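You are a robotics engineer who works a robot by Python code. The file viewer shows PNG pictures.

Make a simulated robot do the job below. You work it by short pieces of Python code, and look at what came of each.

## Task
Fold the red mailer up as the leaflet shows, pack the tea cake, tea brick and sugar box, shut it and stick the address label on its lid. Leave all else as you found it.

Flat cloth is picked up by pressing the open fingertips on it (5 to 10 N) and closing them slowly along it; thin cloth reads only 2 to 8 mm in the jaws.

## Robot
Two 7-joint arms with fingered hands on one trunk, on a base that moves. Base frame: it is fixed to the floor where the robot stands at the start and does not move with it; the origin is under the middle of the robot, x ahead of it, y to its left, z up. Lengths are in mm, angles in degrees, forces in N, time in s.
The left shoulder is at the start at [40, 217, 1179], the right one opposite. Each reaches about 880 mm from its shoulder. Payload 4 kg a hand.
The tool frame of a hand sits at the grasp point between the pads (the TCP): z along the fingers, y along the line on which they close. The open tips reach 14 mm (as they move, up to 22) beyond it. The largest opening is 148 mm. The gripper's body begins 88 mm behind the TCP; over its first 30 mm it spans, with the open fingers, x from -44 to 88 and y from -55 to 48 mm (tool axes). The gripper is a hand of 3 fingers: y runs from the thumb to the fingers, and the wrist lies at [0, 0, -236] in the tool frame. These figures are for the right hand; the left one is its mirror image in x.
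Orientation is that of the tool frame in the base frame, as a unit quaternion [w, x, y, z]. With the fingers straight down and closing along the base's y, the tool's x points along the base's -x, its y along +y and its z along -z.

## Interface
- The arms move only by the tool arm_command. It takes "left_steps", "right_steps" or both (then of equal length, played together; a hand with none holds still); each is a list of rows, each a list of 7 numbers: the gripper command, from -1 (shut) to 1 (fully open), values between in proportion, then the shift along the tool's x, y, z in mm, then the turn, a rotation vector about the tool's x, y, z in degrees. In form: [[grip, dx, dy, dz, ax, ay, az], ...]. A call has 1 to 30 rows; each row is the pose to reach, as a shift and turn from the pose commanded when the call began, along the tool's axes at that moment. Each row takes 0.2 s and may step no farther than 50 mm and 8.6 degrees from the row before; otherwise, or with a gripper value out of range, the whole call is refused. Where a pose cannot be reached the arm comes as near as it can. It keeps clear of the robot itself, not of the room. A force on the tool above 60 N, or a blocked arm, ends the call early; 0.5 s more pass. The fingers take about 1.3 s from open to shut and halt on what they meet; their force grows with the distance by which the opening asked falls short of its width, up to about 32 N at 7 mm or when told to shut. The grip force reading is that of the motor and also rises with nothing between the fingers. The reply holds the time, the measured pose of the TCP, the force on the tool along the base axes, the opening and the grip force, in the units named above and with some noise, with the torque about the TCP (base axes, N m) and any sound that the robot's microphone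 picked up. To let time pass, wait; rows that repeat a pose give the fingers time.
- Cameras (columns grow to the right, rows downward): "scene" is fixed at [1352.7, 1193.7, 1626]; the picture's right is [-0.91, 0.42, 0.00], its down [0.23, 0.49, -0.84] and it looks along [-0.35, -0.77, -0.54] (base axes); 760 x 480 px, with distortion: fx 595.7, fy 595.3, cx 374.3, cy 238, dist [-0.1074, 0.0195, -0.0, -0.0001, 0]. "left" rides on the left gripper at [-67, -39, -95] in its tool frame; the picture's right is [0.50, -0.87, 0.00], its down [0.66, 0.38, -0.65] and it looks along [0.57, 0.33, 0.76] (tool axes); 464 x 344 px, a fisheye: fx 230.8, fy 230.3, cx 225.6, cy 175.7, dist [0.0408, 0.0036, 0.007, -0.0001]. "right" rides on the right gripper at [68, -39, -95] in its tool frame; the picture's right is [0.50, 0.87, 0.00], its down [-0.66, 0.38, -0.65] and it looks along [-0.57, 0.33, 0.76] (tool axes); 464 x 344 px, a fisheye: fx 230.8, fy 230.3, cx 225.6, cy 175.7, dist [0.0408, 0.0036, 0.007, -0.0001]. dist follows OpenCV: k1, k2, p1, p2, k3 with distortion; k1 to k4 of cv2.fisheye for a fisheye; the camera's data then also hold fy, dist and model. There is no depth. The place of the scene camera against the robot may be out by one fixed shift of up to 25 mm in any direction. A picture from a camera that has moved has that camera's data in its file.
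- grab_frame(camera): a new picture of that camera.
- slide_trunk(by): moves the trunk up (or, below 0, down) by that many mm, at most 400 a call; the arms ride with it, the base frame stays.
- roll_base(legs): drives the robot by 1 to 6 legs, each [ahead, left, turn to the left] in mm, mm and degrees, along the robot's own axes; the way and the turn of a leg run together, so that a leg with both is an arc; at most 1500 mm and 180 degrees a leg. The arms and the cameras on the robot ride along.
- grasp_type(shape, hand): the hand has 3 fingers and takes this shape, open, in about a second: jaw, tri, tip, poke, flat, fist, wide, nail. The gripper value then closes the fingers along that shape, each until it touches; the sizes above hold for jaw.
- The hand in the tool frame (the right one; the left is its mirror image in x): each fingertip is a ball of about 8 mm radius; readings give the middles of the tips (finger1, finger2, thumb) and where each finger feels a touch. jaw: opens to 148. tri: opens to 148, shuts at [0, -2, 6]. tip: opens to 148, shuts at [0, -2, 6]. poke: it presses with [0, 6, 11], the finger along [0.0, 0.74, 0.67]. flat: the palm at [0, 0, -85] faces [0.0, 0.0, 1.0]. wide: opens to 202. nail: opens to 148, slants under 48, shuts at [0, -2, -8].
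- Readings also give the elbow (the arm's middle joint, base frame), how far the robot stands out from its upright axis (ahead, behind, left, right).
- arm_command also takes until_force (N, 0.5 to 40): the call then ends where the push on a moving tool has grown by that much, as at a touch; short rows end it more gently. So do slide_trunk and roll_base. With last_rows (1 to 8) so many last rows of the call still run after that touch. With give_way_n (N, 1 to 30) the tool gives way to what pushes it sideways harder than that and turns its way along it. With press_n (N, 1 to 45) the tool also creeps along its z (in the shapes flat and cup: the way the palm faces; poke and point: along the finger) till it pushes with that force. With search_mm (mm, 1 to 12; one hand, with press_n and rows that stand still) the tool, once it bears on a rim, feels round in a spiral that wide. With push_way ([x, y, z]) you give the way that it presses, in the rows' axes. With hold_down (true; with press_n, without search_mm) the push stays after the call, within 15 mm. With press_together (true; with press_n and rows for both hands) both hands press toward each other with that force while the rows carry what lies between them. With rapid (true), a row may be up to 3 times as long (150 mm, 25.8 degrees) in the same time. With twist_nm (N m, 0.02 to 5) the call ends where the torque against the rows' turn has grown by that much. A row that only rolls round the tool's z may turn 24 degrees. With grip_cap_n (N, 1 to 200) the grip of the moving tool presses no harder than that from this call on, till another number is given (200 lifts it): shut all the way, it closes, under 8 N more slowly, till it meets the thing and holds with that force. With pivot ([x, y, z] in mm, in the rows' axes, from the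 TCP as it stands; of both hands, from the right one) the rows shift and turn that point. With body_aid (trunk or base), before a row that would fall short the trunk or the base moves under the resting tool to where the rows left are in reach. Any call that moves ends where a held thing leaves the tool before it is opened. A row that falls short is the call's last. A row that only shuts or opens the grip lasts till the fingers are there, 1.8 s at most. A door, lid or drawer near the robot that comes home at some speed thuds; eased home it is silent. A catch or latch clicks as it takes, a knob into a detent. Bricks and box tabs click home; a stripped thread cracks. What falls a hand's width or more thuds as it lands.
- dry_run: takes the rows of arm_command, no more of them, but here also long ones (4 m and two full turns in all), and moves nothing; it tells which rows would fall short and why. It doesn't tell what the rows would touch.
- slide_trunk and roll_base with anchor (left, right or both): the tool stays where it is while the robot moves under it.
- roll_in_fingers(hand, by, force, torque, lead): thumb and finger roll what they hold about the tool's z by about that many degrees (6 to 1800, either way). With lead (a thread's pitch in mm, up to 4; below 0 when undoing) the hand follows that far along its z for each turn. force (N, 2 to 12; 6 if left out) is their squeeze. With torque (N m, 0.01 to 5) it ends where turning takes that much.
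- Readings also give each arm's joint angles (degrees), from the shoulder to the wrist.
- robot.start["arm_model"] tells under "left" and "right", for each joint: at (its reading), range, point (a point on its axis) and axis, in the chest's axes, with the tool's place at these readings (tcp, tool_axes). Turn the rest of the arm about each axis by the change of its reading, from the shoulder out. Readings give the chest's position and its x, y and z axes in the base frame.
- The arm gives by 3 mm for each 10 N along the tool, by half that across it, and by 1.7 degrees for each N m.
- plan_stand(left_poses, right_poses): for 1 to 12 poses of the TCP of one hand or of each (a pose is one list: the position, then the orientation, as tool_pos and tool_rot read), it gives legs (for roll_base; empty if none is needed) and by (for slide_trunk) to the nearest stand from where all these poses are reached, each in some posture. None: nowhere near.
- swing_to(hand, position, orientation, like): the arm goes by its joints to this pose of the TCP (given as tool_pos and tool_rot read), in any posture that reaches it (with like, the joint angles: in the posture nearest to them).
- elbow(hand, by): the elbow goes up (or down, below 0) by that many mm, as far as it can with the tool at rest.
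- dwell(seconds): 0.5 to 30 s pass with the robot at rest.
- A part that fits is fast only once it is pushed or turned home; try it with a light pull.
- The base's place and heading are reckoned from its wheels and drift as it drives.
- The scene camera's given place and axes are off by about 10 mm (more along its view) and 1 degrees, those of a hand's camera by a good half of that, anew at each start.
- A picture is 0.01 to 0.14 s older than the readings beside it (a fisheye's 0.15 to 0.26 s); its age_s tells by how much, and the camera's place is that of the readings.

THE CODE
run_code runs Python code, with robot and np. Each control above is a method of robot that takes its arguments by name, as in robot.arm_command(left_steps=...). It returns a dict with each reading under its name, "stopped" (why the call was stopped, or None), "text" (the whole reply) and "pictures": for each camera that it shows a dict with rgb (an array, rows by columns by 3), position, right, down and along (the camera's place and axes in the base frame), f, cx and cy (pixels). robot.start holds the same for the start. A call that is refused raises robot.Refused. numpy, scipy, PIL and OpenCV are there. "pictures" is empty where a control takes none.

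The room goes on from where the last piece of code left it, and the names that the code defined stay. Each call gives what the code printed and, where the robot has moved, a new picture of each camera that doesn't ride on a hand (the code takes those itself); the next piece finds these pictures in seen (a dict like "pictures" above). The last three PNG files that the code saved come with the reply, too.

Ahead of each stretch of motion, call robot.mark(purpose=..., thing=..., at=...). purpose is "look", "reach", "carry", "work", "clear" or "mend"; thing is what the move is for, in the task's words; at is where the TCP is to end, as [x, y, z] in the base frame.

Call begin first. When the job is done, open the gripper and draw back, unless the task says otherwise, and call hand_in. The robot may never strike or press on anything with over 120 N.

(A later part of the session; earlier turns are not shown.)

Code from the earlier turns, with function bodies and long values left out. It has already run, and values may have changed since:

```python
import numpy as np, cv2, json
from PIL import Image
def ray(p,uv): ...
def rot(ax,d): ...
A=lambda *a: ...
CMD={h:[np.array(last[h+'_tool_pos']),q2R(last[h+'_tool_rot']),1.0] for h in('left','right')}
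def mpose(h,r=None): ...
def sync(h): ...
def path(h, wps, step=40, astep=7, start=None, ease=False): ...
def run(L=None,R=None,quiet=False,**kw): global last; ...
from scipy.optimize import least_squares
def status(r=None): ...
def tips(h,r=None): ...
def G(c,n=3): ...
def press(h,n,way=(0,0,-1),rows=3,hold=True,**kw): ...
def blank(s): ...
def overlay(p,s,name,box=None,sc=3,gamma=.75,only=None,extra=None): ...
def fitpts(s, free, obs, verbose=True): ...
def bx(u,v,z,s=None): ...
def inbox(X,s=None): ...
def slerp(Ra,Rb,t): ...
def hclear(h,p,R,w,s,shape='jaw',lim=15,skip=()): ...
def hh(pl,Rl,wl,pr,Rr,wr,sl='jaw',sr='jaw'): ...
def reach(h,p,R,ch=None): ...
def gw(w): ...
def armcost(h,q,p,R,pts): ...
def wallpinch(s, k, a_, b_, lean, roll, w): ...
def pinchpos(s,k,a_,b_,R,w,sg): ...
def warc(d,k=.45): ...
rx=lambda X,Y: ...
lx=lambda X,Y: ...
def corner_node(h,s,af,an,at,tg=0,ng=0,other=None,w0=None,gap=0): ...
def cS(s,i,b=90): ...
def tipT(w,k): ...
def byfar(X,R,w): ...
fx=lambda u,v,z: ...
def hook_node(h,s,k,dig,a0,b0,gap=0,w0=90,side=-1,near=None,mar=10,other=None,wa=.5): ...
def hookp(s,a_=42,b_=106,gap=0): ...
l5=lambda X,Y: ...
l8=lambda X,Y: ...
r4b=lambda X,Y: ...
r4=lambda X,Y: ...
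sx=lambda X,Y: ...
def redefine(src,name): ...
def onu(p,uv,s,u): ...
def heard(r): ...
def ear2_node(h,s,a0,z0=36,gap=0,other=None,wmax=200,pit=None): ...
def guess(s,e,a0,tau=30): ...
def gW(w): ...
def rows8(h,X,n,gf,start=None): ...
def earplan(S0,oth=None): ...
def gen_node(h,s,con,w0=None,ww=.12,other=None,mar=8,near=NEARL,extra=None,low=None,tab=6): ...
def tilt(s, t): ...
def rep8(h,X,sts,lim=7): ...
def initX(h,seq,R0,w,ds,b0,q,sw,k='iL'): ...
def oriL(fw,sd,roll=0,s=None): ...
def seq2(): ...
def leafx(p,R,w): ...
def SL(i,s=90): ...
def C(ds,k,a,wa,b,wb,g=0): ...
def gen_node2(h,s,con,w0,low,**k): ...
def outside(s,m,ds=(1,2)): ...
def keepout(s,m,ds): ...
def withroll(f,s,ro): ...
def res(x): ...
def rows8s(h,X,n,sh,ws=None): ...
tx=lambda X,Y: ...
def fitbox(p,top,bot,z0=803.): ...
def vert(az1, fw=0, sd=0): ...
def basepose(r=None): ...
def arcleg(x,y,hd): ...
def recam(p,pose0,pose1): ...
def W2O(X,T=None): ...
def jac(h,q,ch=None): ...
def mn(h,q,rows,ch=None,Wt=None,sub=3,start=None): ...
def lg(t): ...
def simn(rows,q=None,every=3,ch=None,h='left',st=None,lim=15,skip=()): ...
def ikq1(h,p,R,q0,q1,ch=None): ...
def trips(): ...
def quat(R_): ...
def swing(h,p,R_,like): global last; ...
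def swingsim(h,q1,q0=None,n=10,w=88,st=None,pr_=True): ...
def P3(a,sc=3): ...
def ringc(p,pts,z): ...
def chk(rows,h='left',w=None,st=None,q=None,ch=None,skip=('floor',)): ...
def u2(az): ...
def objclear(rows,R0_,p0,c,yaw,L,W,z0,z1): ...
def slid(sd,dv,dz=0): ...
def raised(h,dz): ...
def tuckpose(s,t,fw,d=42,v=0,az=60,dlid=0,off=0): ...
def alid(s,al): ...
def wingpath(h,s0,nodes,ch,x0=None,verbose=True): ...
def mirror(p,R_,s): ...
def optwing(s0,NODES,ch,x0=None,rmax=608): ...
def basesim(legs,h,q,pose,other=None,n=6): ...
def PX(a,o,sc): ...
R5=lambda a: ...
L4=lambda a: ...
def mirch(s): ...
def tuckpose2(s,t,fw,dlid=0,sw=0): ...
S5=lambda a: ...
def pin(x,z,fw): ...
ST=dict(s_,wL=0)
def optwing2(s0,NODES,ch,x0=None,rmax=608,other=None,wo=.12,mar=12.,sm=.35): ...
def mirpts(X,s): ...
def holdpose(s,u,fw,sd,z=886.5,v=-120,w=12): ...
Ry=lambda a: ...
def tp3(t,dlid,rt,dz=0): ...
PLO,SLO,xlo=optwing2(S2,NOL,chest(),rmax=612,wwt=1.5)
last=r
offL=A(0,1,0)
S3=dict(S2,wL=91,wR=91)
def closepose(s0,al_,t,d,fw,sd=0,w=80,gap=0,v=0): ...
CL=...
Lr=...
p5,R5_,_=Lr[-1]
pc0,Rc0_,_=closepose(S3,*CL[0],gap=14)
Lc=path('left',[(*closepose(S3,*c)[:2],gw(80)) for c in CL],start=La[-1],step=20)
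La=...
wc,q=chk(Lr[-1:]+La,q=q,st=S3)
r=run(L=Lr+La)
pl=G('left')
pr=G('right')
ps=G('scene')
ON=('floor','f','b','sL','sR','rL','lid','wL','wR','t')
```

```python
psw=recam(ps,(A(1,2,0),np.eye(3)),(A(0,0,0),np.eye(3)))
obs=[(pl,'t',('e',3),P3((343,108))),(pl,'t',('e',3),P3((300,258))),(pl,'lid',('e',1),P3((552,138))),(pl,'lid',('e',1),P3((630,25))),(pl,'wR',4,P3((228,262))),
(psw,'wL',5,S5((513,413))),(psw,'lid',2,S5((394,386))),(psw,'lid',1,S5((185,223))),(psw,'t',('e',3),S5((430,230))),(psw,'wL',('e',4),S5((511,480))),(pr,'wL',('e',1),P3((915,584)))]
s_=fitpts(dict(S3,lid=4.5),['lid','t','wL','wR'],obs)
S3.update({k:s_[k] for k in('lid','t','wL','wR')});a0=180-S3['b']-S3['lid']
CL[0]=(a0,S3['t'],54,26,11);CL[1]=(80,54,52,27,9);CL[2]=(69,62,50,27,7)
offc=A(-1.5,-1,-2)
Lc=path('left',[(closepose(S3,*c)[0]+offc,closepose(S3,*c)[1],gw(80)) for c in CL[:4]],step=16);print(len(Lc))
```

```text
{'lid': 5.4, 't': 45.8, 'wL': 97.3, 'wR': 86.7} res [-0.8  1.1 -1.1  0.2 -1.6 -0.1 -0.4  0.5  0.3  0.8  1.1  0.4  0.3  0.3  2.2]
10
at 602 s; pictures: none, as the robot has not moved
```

```python
S3.update(wL=94,wR=89)
robot.mark(purpose='work',thing='lid of the mailer, closed',at=closepose(S3,*CL[-1])[0].tolist())
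r=run(L=Lc+[Lc[-1]]*2);print(r['right_wrist_force'],r['left_fingertips'])
s_=closepose(S3,*CL[3])[2];X=tips('left')[0];o,a,b,n=blank(s_)[1]['t'];print((X-o)@a,(X-o)@n)
pl=G('left');pr=G('right');ps=G('scene')
overlay(pl,s_,'l.png',sc=2,only=ON);overlay(pr,s_,'r.png',sc=3,only=ON)
overlay(ps,dict(s_,x=S3['x']+1,y=S3['y']+2),'s.png',box=(290,120,420,270),sc=7,only=('lid','t','wL','b','sL','f'))
```

```text
!! {'right_still pressing with': 22} 
t 604.4 stopped: None
  left [ 834.3  -58.6 1032.9] err [3.1 1.  3.6] aerr 0.2 F [0.6, -1.7, 2.6] w 79.6 gf 0.0 elb [621.3, 192.4, 1338.5] q [112, -3, -117, 83, -112, 71, 134]
  extra {'left_mean force': [-0.97, -1.31, 2.76], 'left_touch': [[-46.2, 22.1, 14.5], None, None], 'right_mean force': [-1.76, -0.58, 22.63], 'right_still pressing with': 22, 'right_touch': [[14.2, 3.0, 14.9], [-13.9, 3.4, 15.0], None], "left joints allow a turn about the tool's z of": [310.0, -70.0], 'stops so far': 2}
[-1.9, -1.5, 22.0] [[-42.1, 25.3, 5.8], [41.1, 23.5, 6.8], [0.0, -48.2, 5.7]]
48.28112884526717 -11.681026962866811
at 604 s; pictures: scene, l.png, r.png, s.png
```

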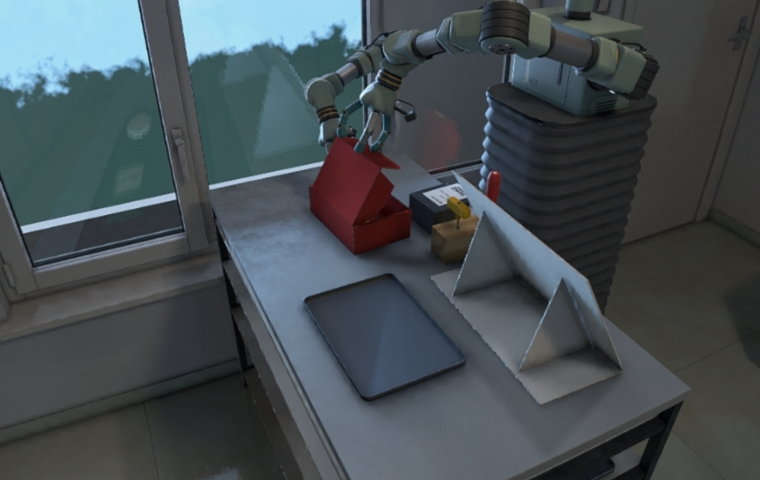

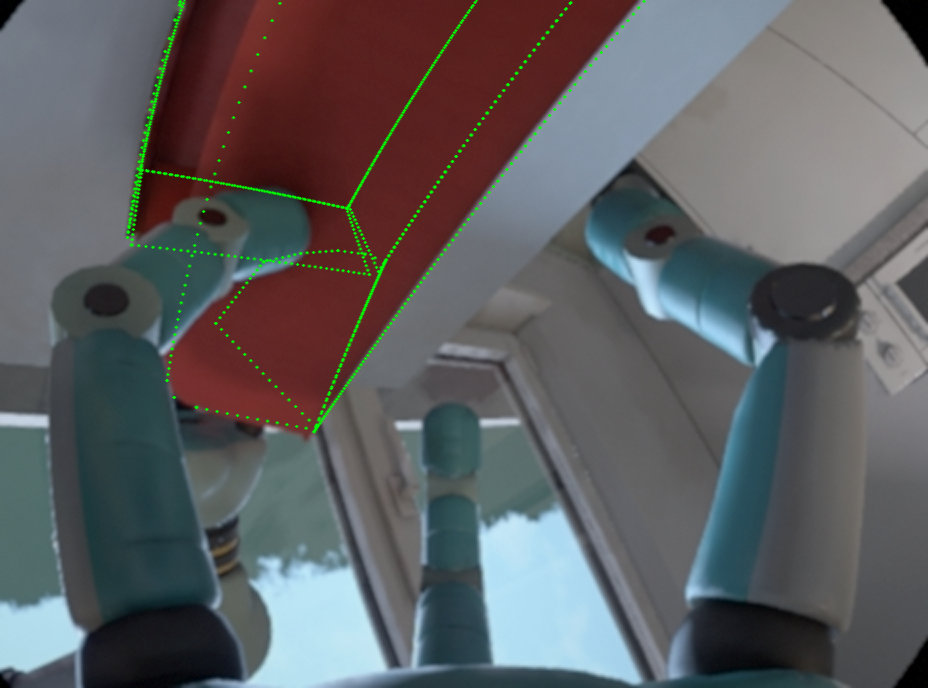

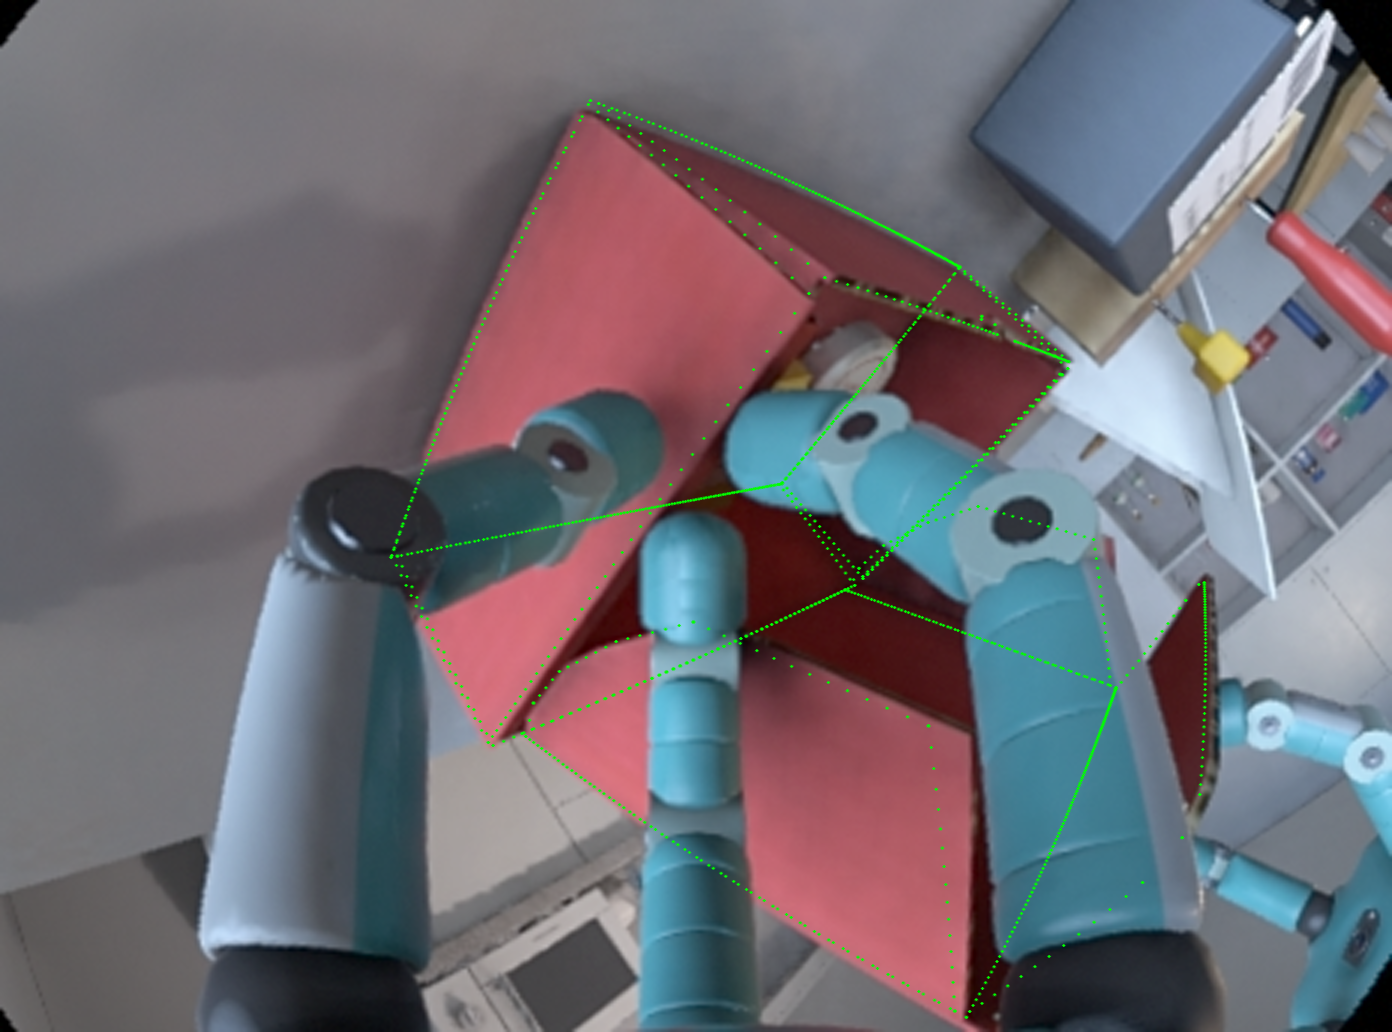

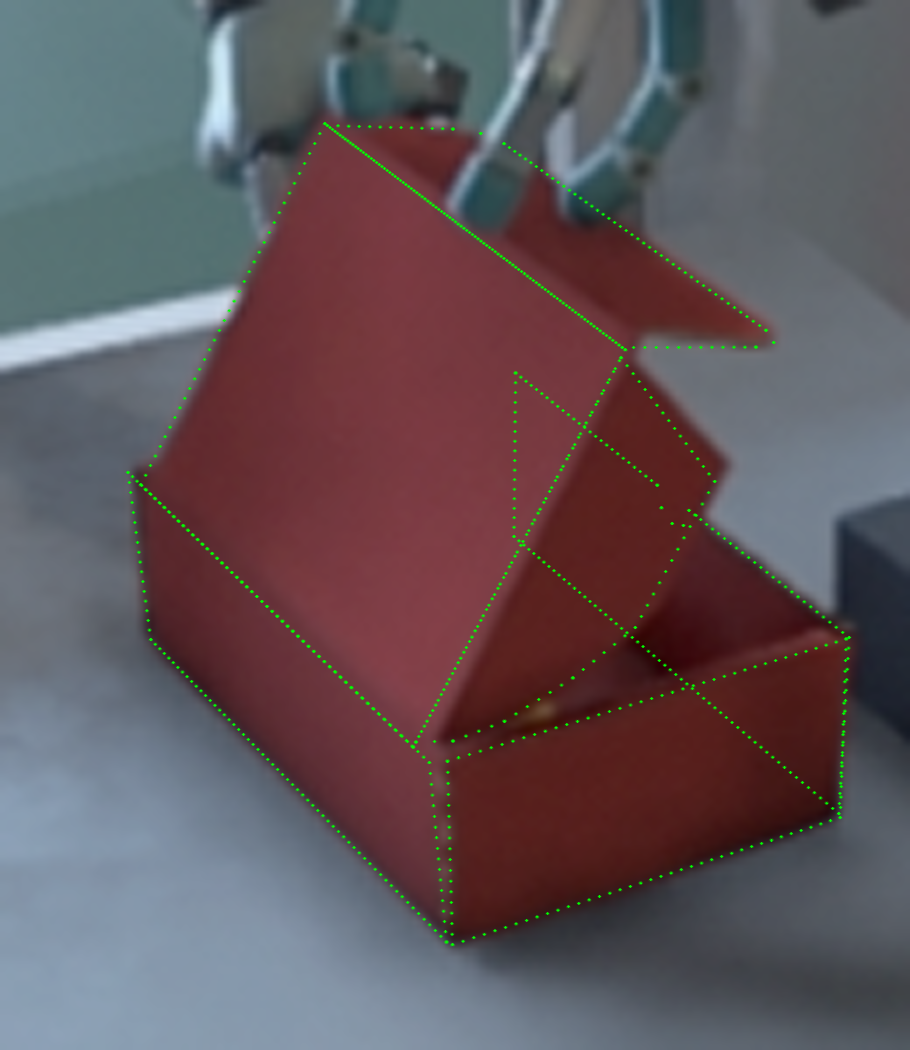

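```python
Lc=path('left',[(closepose(S3,*c)[0]+offc,closepose(S3,*c)[1],gw(80)) for c in CL[4:6]+[(30,96,43,32,0)]],step=14);print(len(Lc))
r=run(L=Lc+[Lc[-1]]*2);print(r['right_wrist_force'],inbox(tips('left')).round(1))
s_=closepose(S3,30,96,43,32,0)[2]
pl=G('left');pr=G('right');ps=G('scene')
overlay(pl,s_,'l.png',sc=3,only=('f','t','lid'));overlay(pr,s_,'r.png',sc=3,only=('f','t','lid','wR'))
overlay(ps,dict(s_,x=S3['x']+1,y=S3['y']+2),'s.png',box=(295,140,420,260),sc=8,only=('lid','t','f'))
```

```text
8
  !! {'right_still pressing with': 22} 
t 607.1 stopped: None
  left [801.  -63.4 949.5] err [-2.6  1.5  2.4] aerr 0.6 F [-4.3, -0.2, 2.2] w 79.5 gf 0.1 elb [627.3, 158.1, 1298.6] q [106, -8, -123, 88, -126, 73, 149]
  extra {'left_mean force': [-4.21, -1.01, 2.27], 'left_touch': [[-42.2, 23.8, 13.9], None, None], 'right_mean force': [-1.37, -0.68, 22.43], 'right_still pressing with': 22, 'right_touch': [[13.6, 3.8, 15.3], [-13.3, 3.5, 14.5], None], "left joints allow a turn about the tool's z of": [200.0, -50.0], 'stops so far': 2}
[-1.5, -1.1, 22.5] [[-78.4   1.2 918.9]
 [-16.4 -39.9 956.2]
 [-16.8  42.7 957.2]]
at 607 s; pictures: scene, l.png, r.png, s.png
```

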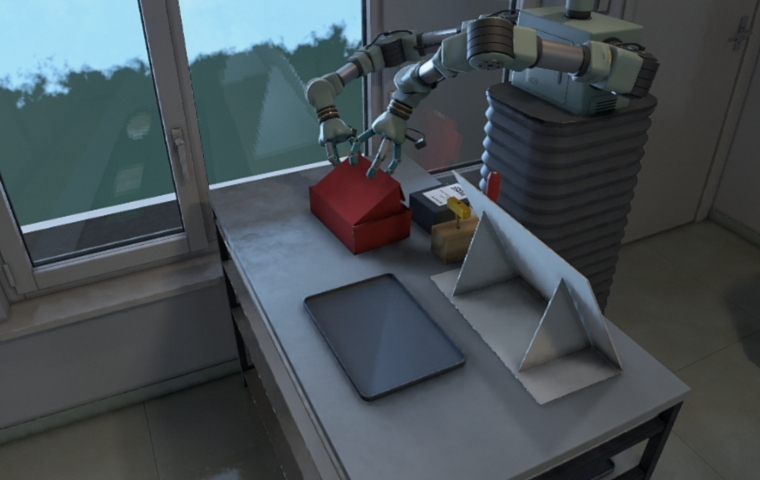

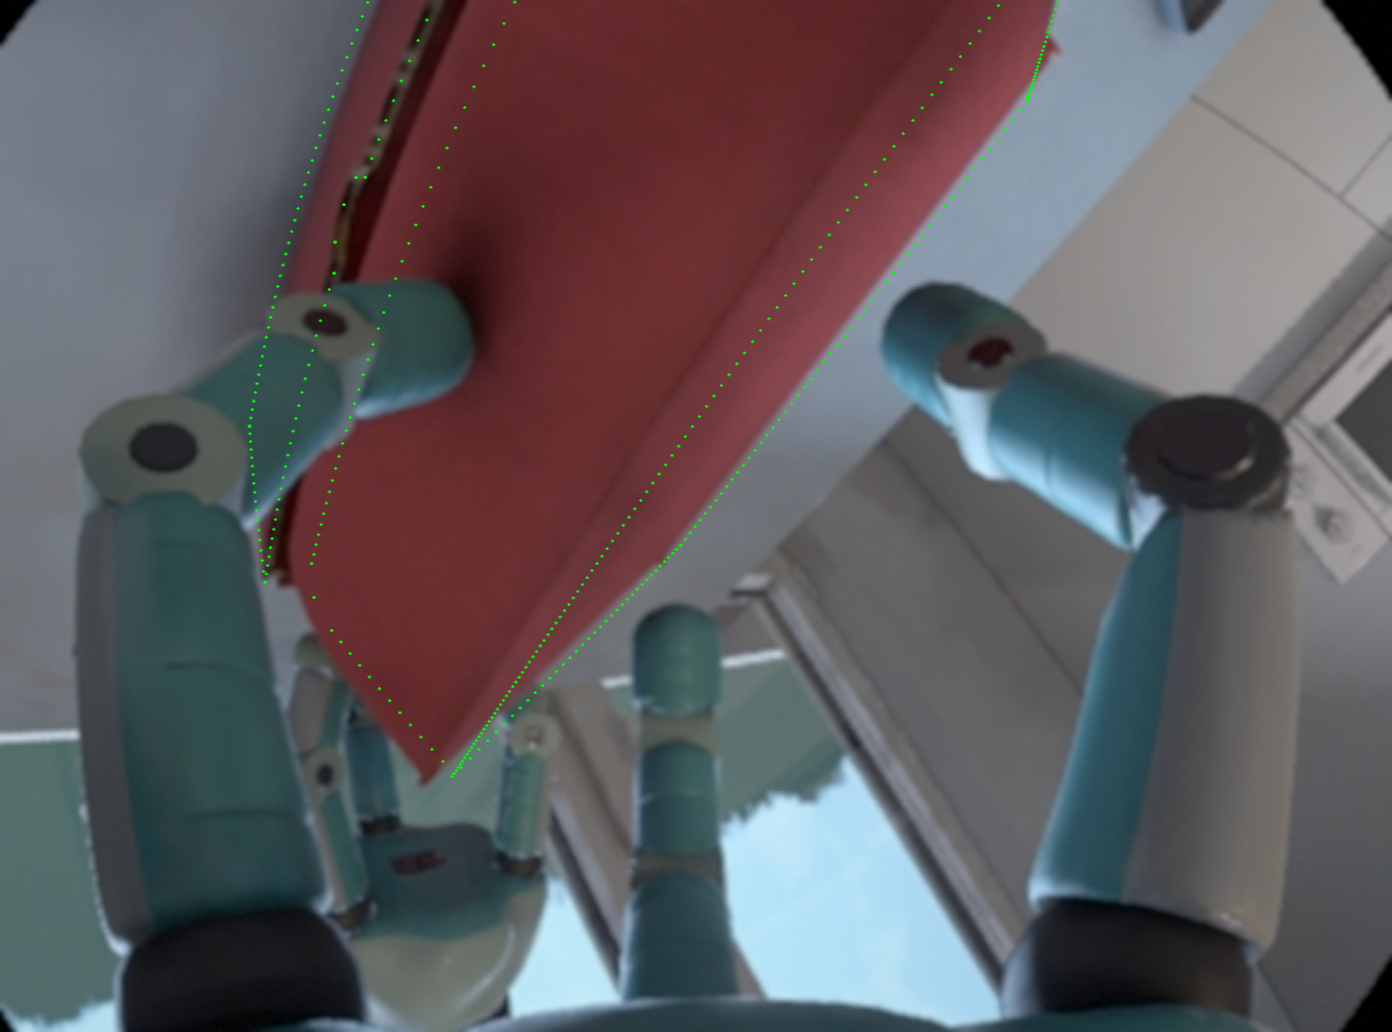

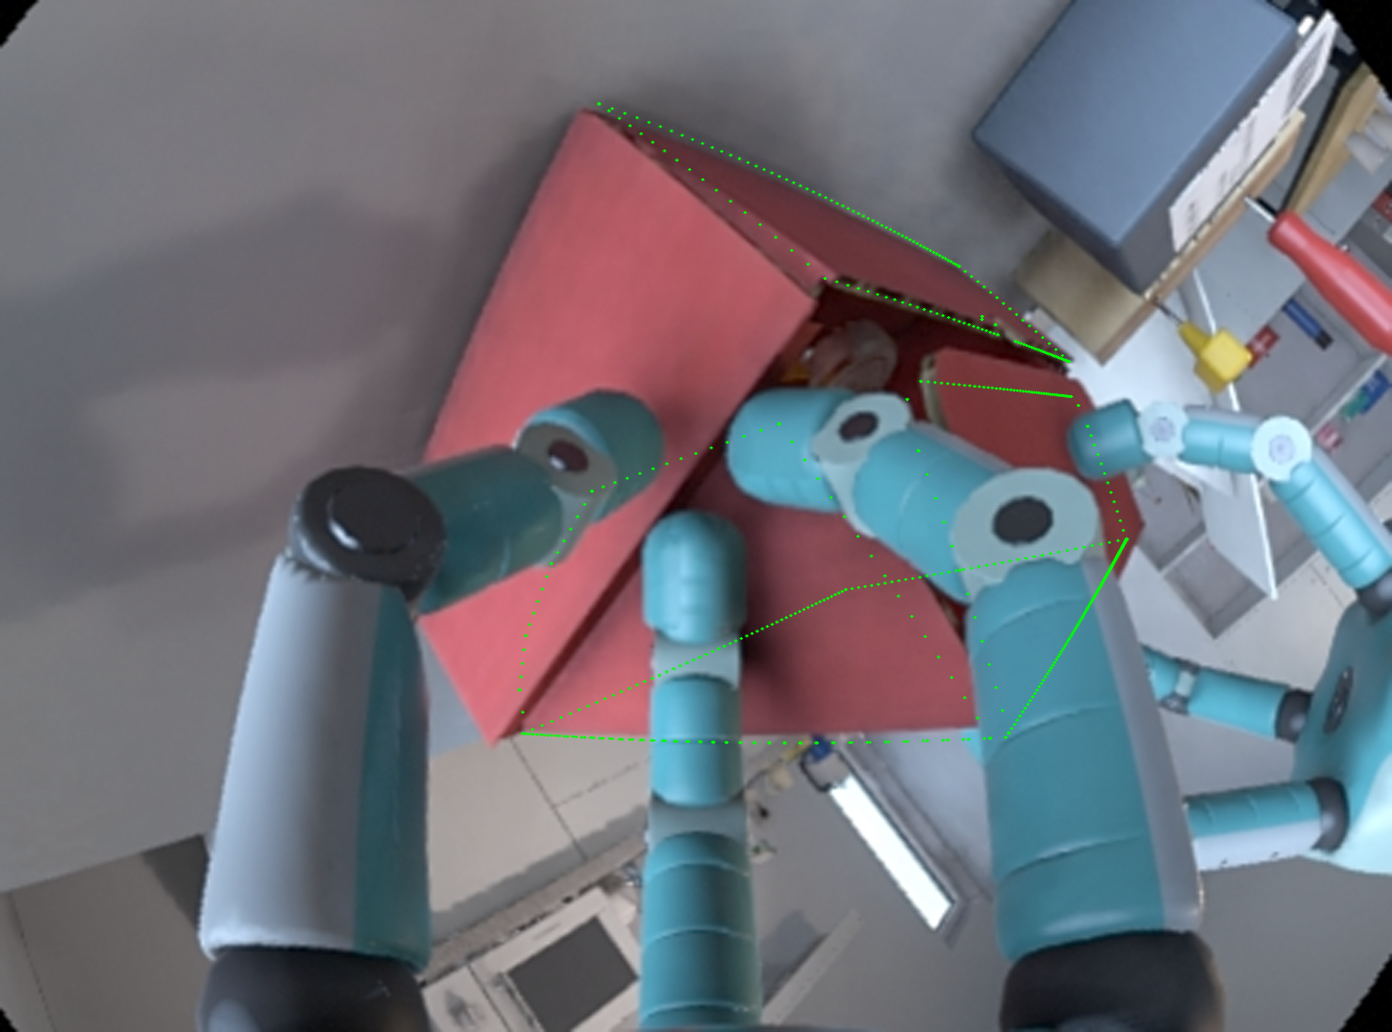

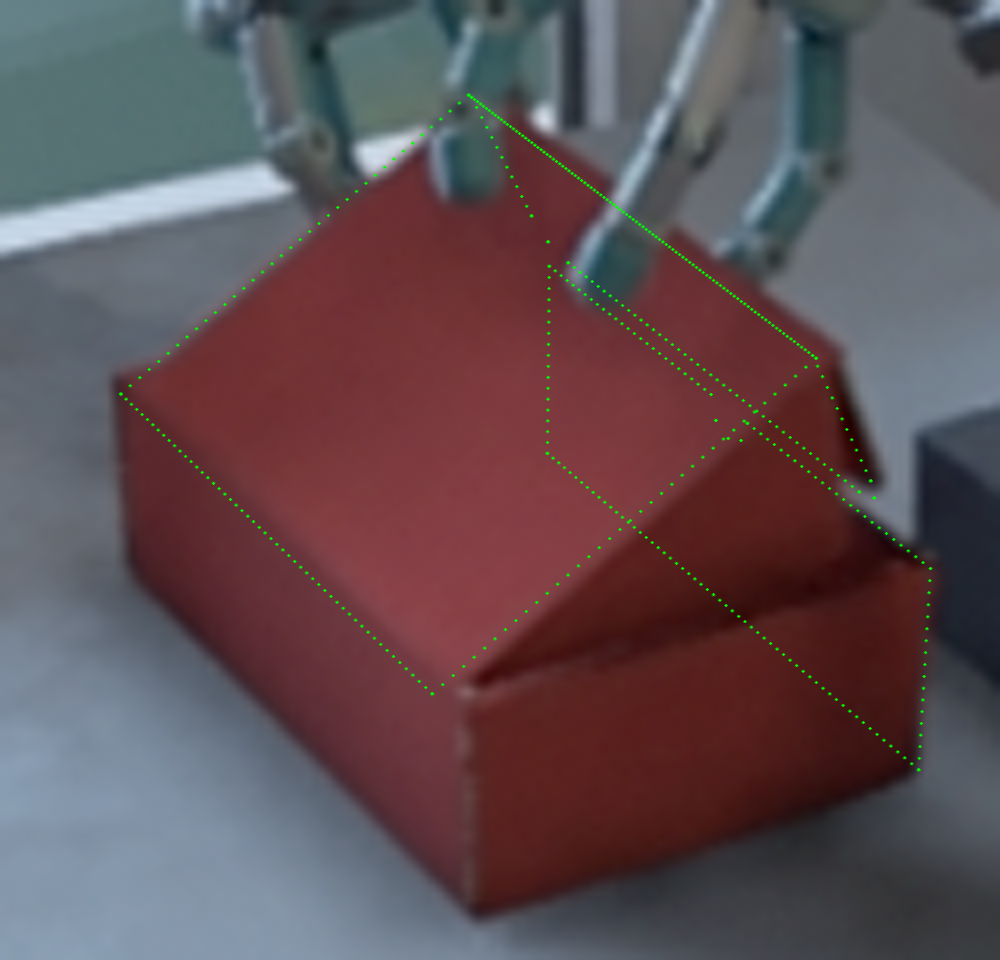

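```python
def lineuz(obs,x0,s=None):
    s=s or ST;vv=rot('z',s['yaw'])[:,1]
    def f(x):
        X=bx(x[0],0,x[1],s);out=[]
        for p,uv in obs:
            n=np.cross(X-p['position'],vv);n/=np.linalg.norm(n);out.append(float(ray(p,uv)[0]@n)*np.linalg.norm(X-p['position']))
        return out
    o=least_squares(f,x0);return o.x.round(1),o.fun.round(1)
print('tuck tip',lineuz([(pl,P3((465,5))),(pl,P3((400,165))),(pl,P3((358,275))),(pl,P3((293,520))),(pr,P3((960,351))),(pr,P3((1020,364))),(pr,P3((1065,375)))],[-78,886]))
print('front top',lineuz([(pl,P3((435,5))),(pl,P3((392,105))),(pl,P3((278,545))),(pr,P3((845,282))),(pr,P3((930,308))),(pr,P3((1045,350)))],[-83,876]))
print('K',lineuz([(pl,P3((900,75))),(pl,P3((720,340))),(pl,P3((560,570))),(pr,P3((1141,527))),(pr,P3((1122,575)))],[-50,950]))
```

```text
tuck tip (array([-80.3, 885.8]), array([-0.1,  0.4, -0.2, -0.2,  0.3, -0.2, -0.3]))
front top (array([-80.2, 867.8]), array([-0.3, -0.5,  1.2,  0.3, -0.3, -0.2]))
K (array([-55.1, 955.2]), array([-0.2,  0.6, -0.4, -0.5,  0.4]))
at 607 s; pictures: none, as the robot has not moved
```

```python
offc=A(4,-1,-2)
Lc=path('left',[(closepose(S3,*c)[0]+offc,closepose(S3,*c)[1],gw(80)) for c in [(29.5,96.5,43,32,0),(27,97,42,32,0),(23,98,41,32,0),(20,97,40,31,0)]],step=7);print(len(Lc))
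r=run(L=Lc+[Lc[-1]]*2);print(r['right_wrist_force'],inbox(tips('left')).round(1))
s_=closepose(S3,20,97,40,31,0)[2]
pl=G('left');pr=G('right');ps=G('scene')
overlay(pl,s_,'l.png',sc=2,only=('f','t','lid'));overlay(pr,s_,'r.png',sc=2,only=('f','t','lid'))
overlay(ps,dict(s_,x=S3['x']+1,y=S3['y']+2),'s.png',box=(295,140,420,260),sc=7,only=('lid',))
```

```text
6
  !! {'right_still pressing with': 22} 
t 609.7 stopped: None
  left [806.4 -64.4 922.1] err [0.2 0.8 1.4] aerr 0.6 F [-4.2, -0.4, 1.8] w 78.9 gf 0.1 elb [632.7, 158.4, 1268.1] q [102, -8, -122, 86, -129, 75, 146]
  extra {'left_mean force': [-4.63, 0.16, 2.25], 'left_touch': [[-36.9, 21.1, 8.8], None, None], 'right_mean force': [-0.6, -0.82, 22.1], 'right_still pressing with': 22, 'right_touch': [[14.2, 2.9, 15.1], [-15.7, 3.9, 15.1], None], "left joints allow a turn about the tool's z of": [330.0, -50.0], 'stops so far': 2}
[-0.4, -0.5, 22.0] [[-73.6  -0.  892.1]
 [-11.2 -41.6 928.2]
 [-11.2  41.  929.6]]
at 610 s; pictures: scene, l.png, r.png, s.png
```

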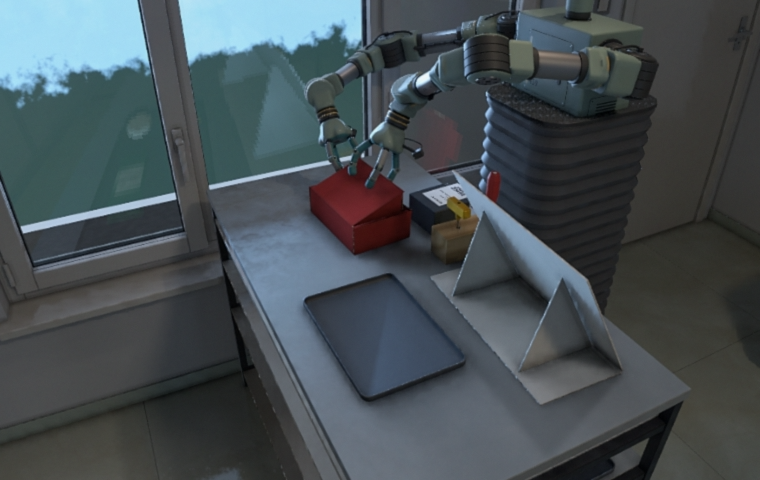

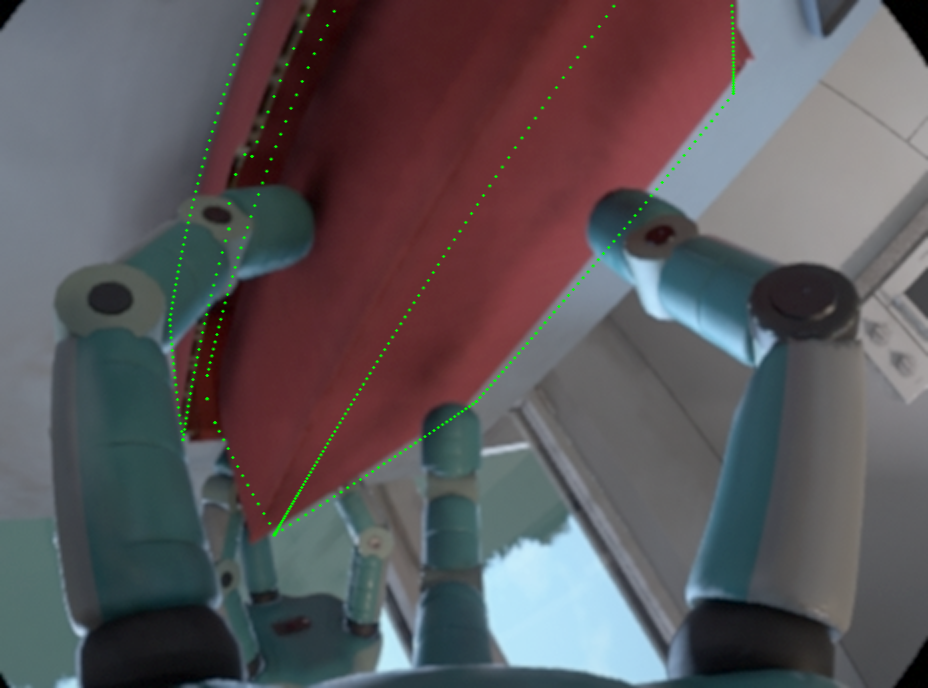

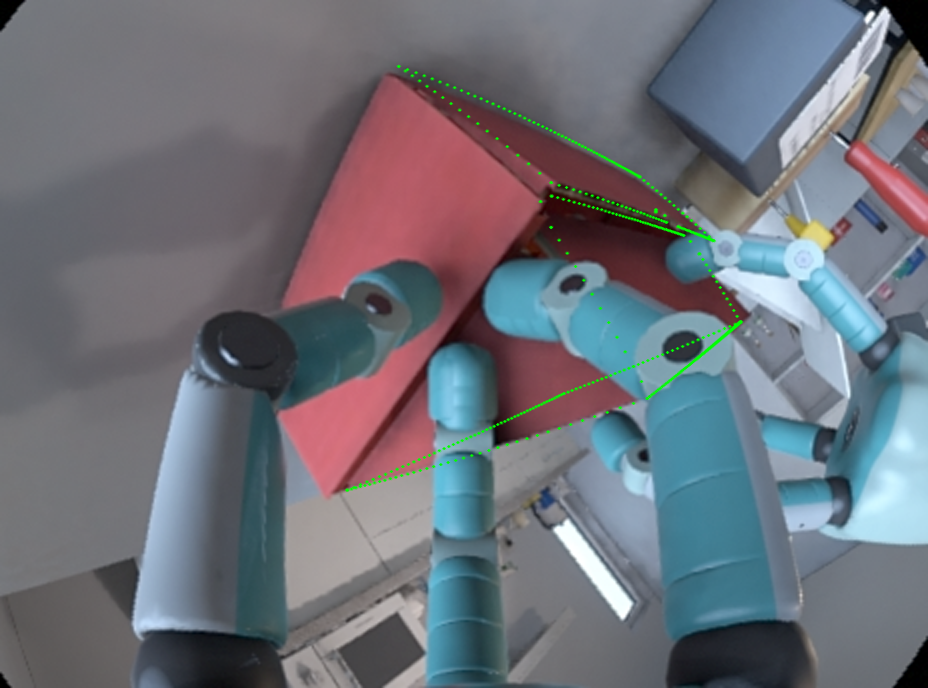

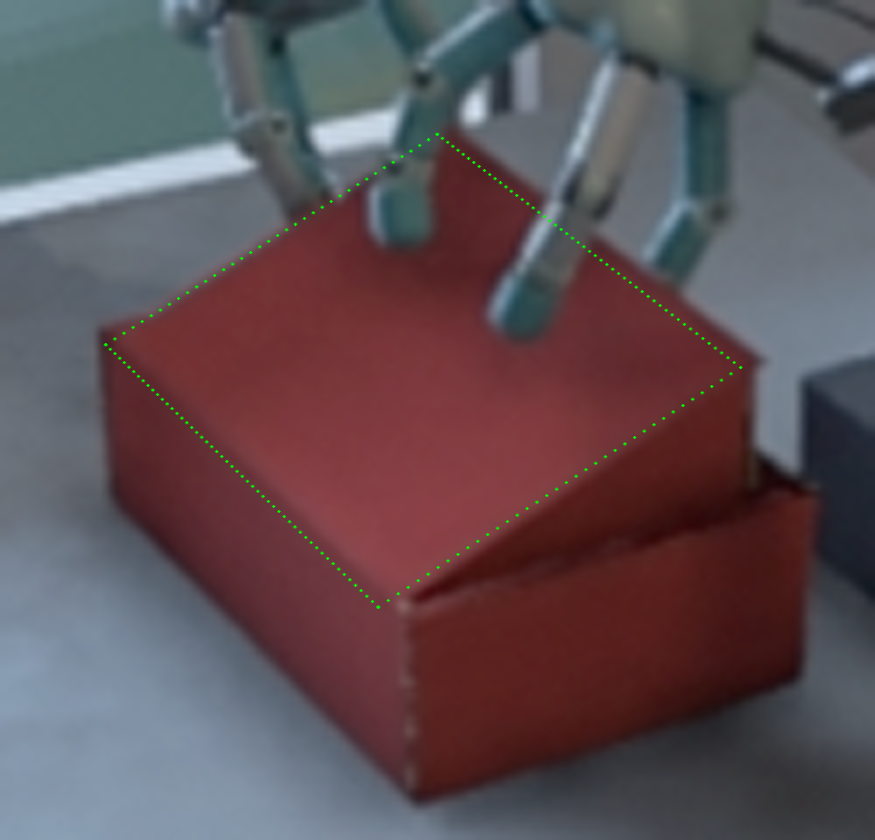

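```python
def pairpose(u,z,fw,w=80):
    R_=rot('z',ST['yaw'])@vert(180,fw);c=(R_@tipT(w,0)+R_@tipT(w,2))/2
    return bx(u,0,z)-c+A(0,-.8,-1.4),R_,gw(w)
for a in((-11,929,31),(-11,922,25),(-15,915,18),(-20,907,11),(-25,899,8),(-28,891,7)):
    p,R_,g=pairpose(*a);print(a,inbox(p+R_@tipT(80,1)).round(),reach('left',p,R_),hh(p,R_,80,*mpose('right'),15)[0])
Lc=path('left',[pairpose(*a) for a in((-11,922,25),(-14,915,18),(-19,907,11))],step=6,astep=4);chk(Lc,skip=('floor','t','lid','wL','wR','f'))
r=run(L=Lc+[Lc[-1]]*2);print(r['right_wrist_force'],inbox(tips('left')).round(1))
pl=G('left');pr=G('right');ps=G('scene')
Image.fromarray(pr['rgb']).resize((1392,1032),Image.BICUBIC).save('r.png');overlay(ps,ST,'s.png',box=(295,140,420,260),sc=7,only=('floor',))
```

```text
(-11, 929, 31) [-73.  -1. 891.] 518 68
(-11, 922, 25) [-76.  -1. 890.] 533 66
(-15, 915, 18) [-84.  -1. 891.] 549 64
(-20, 907, 11) [-91.  -1. 892.] 566 62
(-25, 899, 8) [-96.  -1. 888.] 573 60
(-28, 891, 7) [-100.   -1.  881.] 575 58
6 rows {'jl': (15, 0)} end q [96, -7, -116, 68, -107, 77, 118] [ 633.  163. 1235.]
  !! {'right_still pressing with': 22} 
t 612.0 stopped: None
  left [800.9 -64.7 910.6] err [3.2 0.8 3.5] aerr 0.6 F [2.0, 1.5, 4.1] w 79.9 gf 0.0 elb [636.5, 166.3, 1239.9] q [97, -6, -116, 70, -108, 77, 120]
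  extra {'left_mean force': [1.83, 1.3, 3.75], 'left_touch': [None, [41.6, 28.5, 15.6], None], 'right_mean force': [-0.65, -0.87, 21.73], 'right_still pressing with': 22, 'right_touch': [[14.8, 2.8, 15.4], [-15.0, 5.6, 15.7], None], "left joints allow a turn about the tool's z of": [290.0, -80.0], 'stops so far': 2}
[0.9, -1.2, 21.2] [[-85.7  -1.6 895.8]
 [-14.1 -40.5 910.3]
 [-16.1  41.6 909.5]]
at 612 s; pictures: scene, r.png, s.png
```

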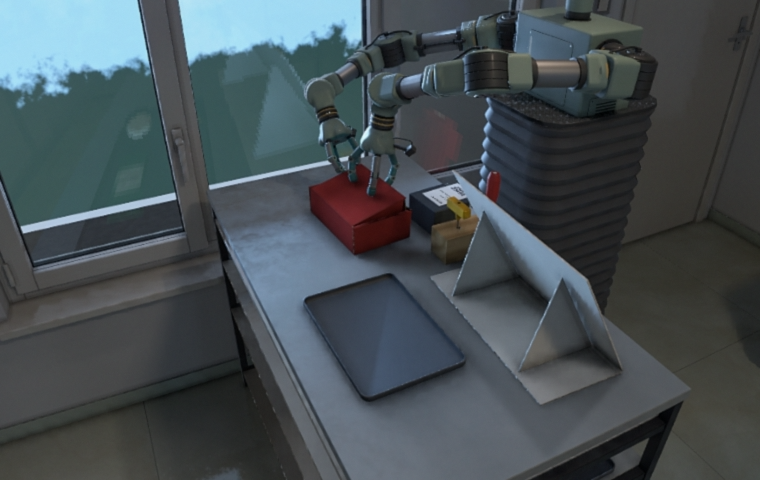

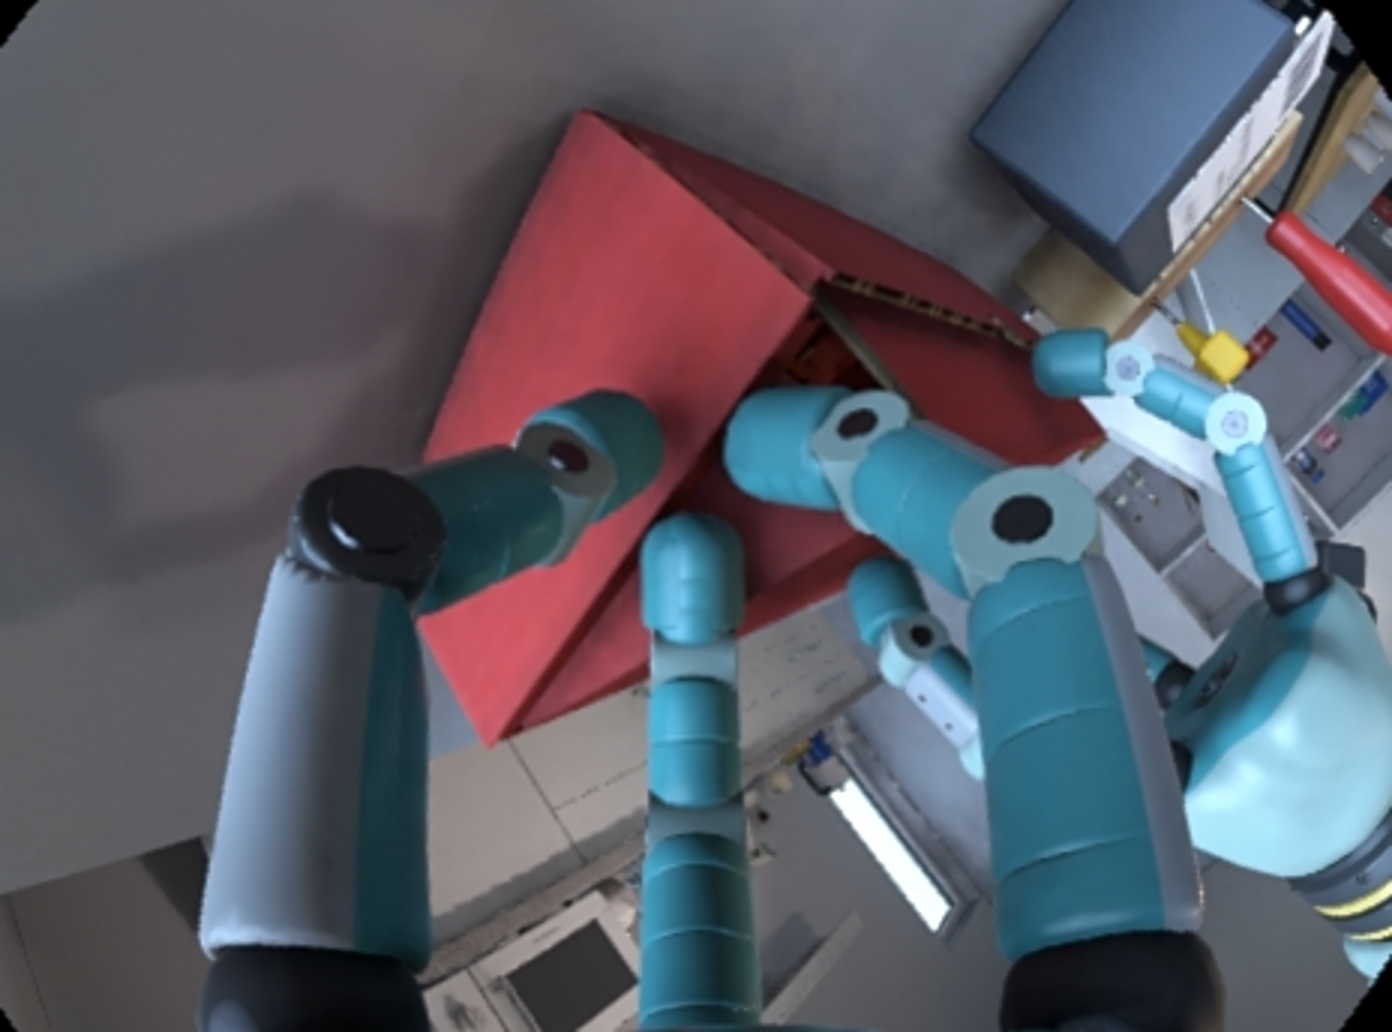

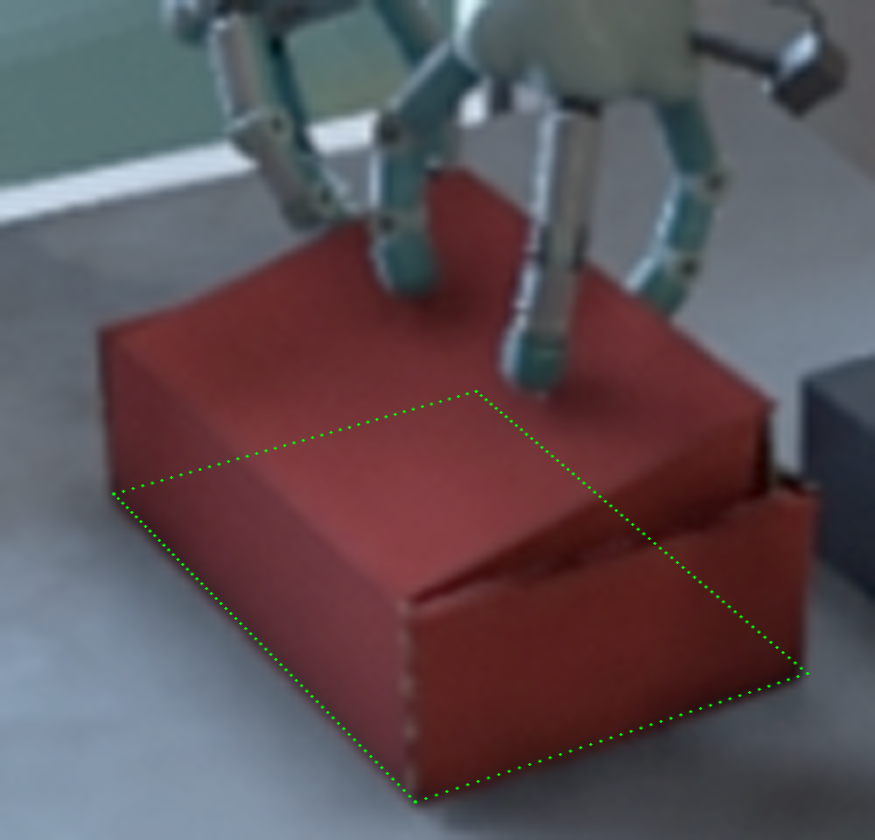

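```python
sync('right');pr0=CMD['right'][0];Rz=rot('z',ST['yaw'])
Rr=path('right',[(pr0+Rz@A(0,-1,8),None,None),(pr0+Rz@A(0,-5,18),None,None),(pr0+Rz@A(-4,-22,28),None,None),(pr0+Rz@A(-10,-38,34),None,None),(pr0+Rz@A(-14,-46,38),None,None)])
Lc=path('left',[pairpose(*a) for a in((-19.5,906,10),(-20,903,8),(-21,899,5.5),(-21.5,895,3),(-22,891,1))])
robot.mark(purpose='work',thing='lid of the mailer, pressed home',at=Lc[-1][0].tolist())
r=run(L=Lc,R=Rr);sync('right');print(inbox(tips('left')).round(1))
r=press('left',10,rows=6,hold=False);print(inbox(tips('left')).round(1))
pl=G('left');pr=G('right');ps=G('scene')
Image.fromarray(pr['rgb']).resize((1392,1032),Image.BICUBIC).save('r.png');Image.fromarray(pl['rgb']).resize((928,688),Image.BICUBIC).save('l.png');overlay(ps,ST,'s.png',box=(295,140,420,260),sc=7,only=('floor',))
```

```text
t 613.7 stopped: None
  left [798.1 -65.4 896.7] err [2.8 0.3 1.3] aerr 0.3 F [0.3, 0.3, 1.1] w 79.5 gf 0.1 elb [636.3, 153.7, 1218.9] q [93, -8, -114, 58, -99, 84, 103]
  right [ 803.9 -241.9  914.1] err [ -1.8  -2.1 -11.6] aerr 1.1 F [0.1, -0.2, -0.6] w 14.2 gf 0.1 elb [549.6, -458.9, 1157.7] q [79, 50, -91, 68, -77, 84, 69]
  extra {'left_touch': [None, [38.7, 29.9, 15.0], None], "left joints allow a turn about the tool's z of": [270.0, -70.0], "right joints allow a turn about the tool's z of": [110.0, -240.0], 'stops so far': 2}
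[[-90.5  -1.4 890.4]
 [-21.2 -42.8 891.2]
 [-19.   40.9 891.2]]
t 615.6 stopped: None
  left [799.9 -67.  890. ] err [ 1.8 -1.6 -6.7] aerr 0.4 F [-1.9, -0.1, 5.5] w 79.1 gf 0.0 elb [635.2, 155.0, 1210.6] q [92, -9, -114, 57, -99, 83, 103]
  extra {'left_mean force': [-0.52, -0.5, 2.89], 'left_touch': [None, [43.0, 21.2, 15.2], [3.9, -52.2, 14.2]], 'right_mean force': [0.08, -0.05, 0.09], "left joints allow a turn about the tool's z of": [270.0, -70.0], 'stops so far': 2}
[[-88.8  -3.1 883.4]
 [-18.8 -43.9 884.9]
 [-17.3  39.  884.7]]
at 616 s; pictures: scene, r.png, l.png, s.png
```

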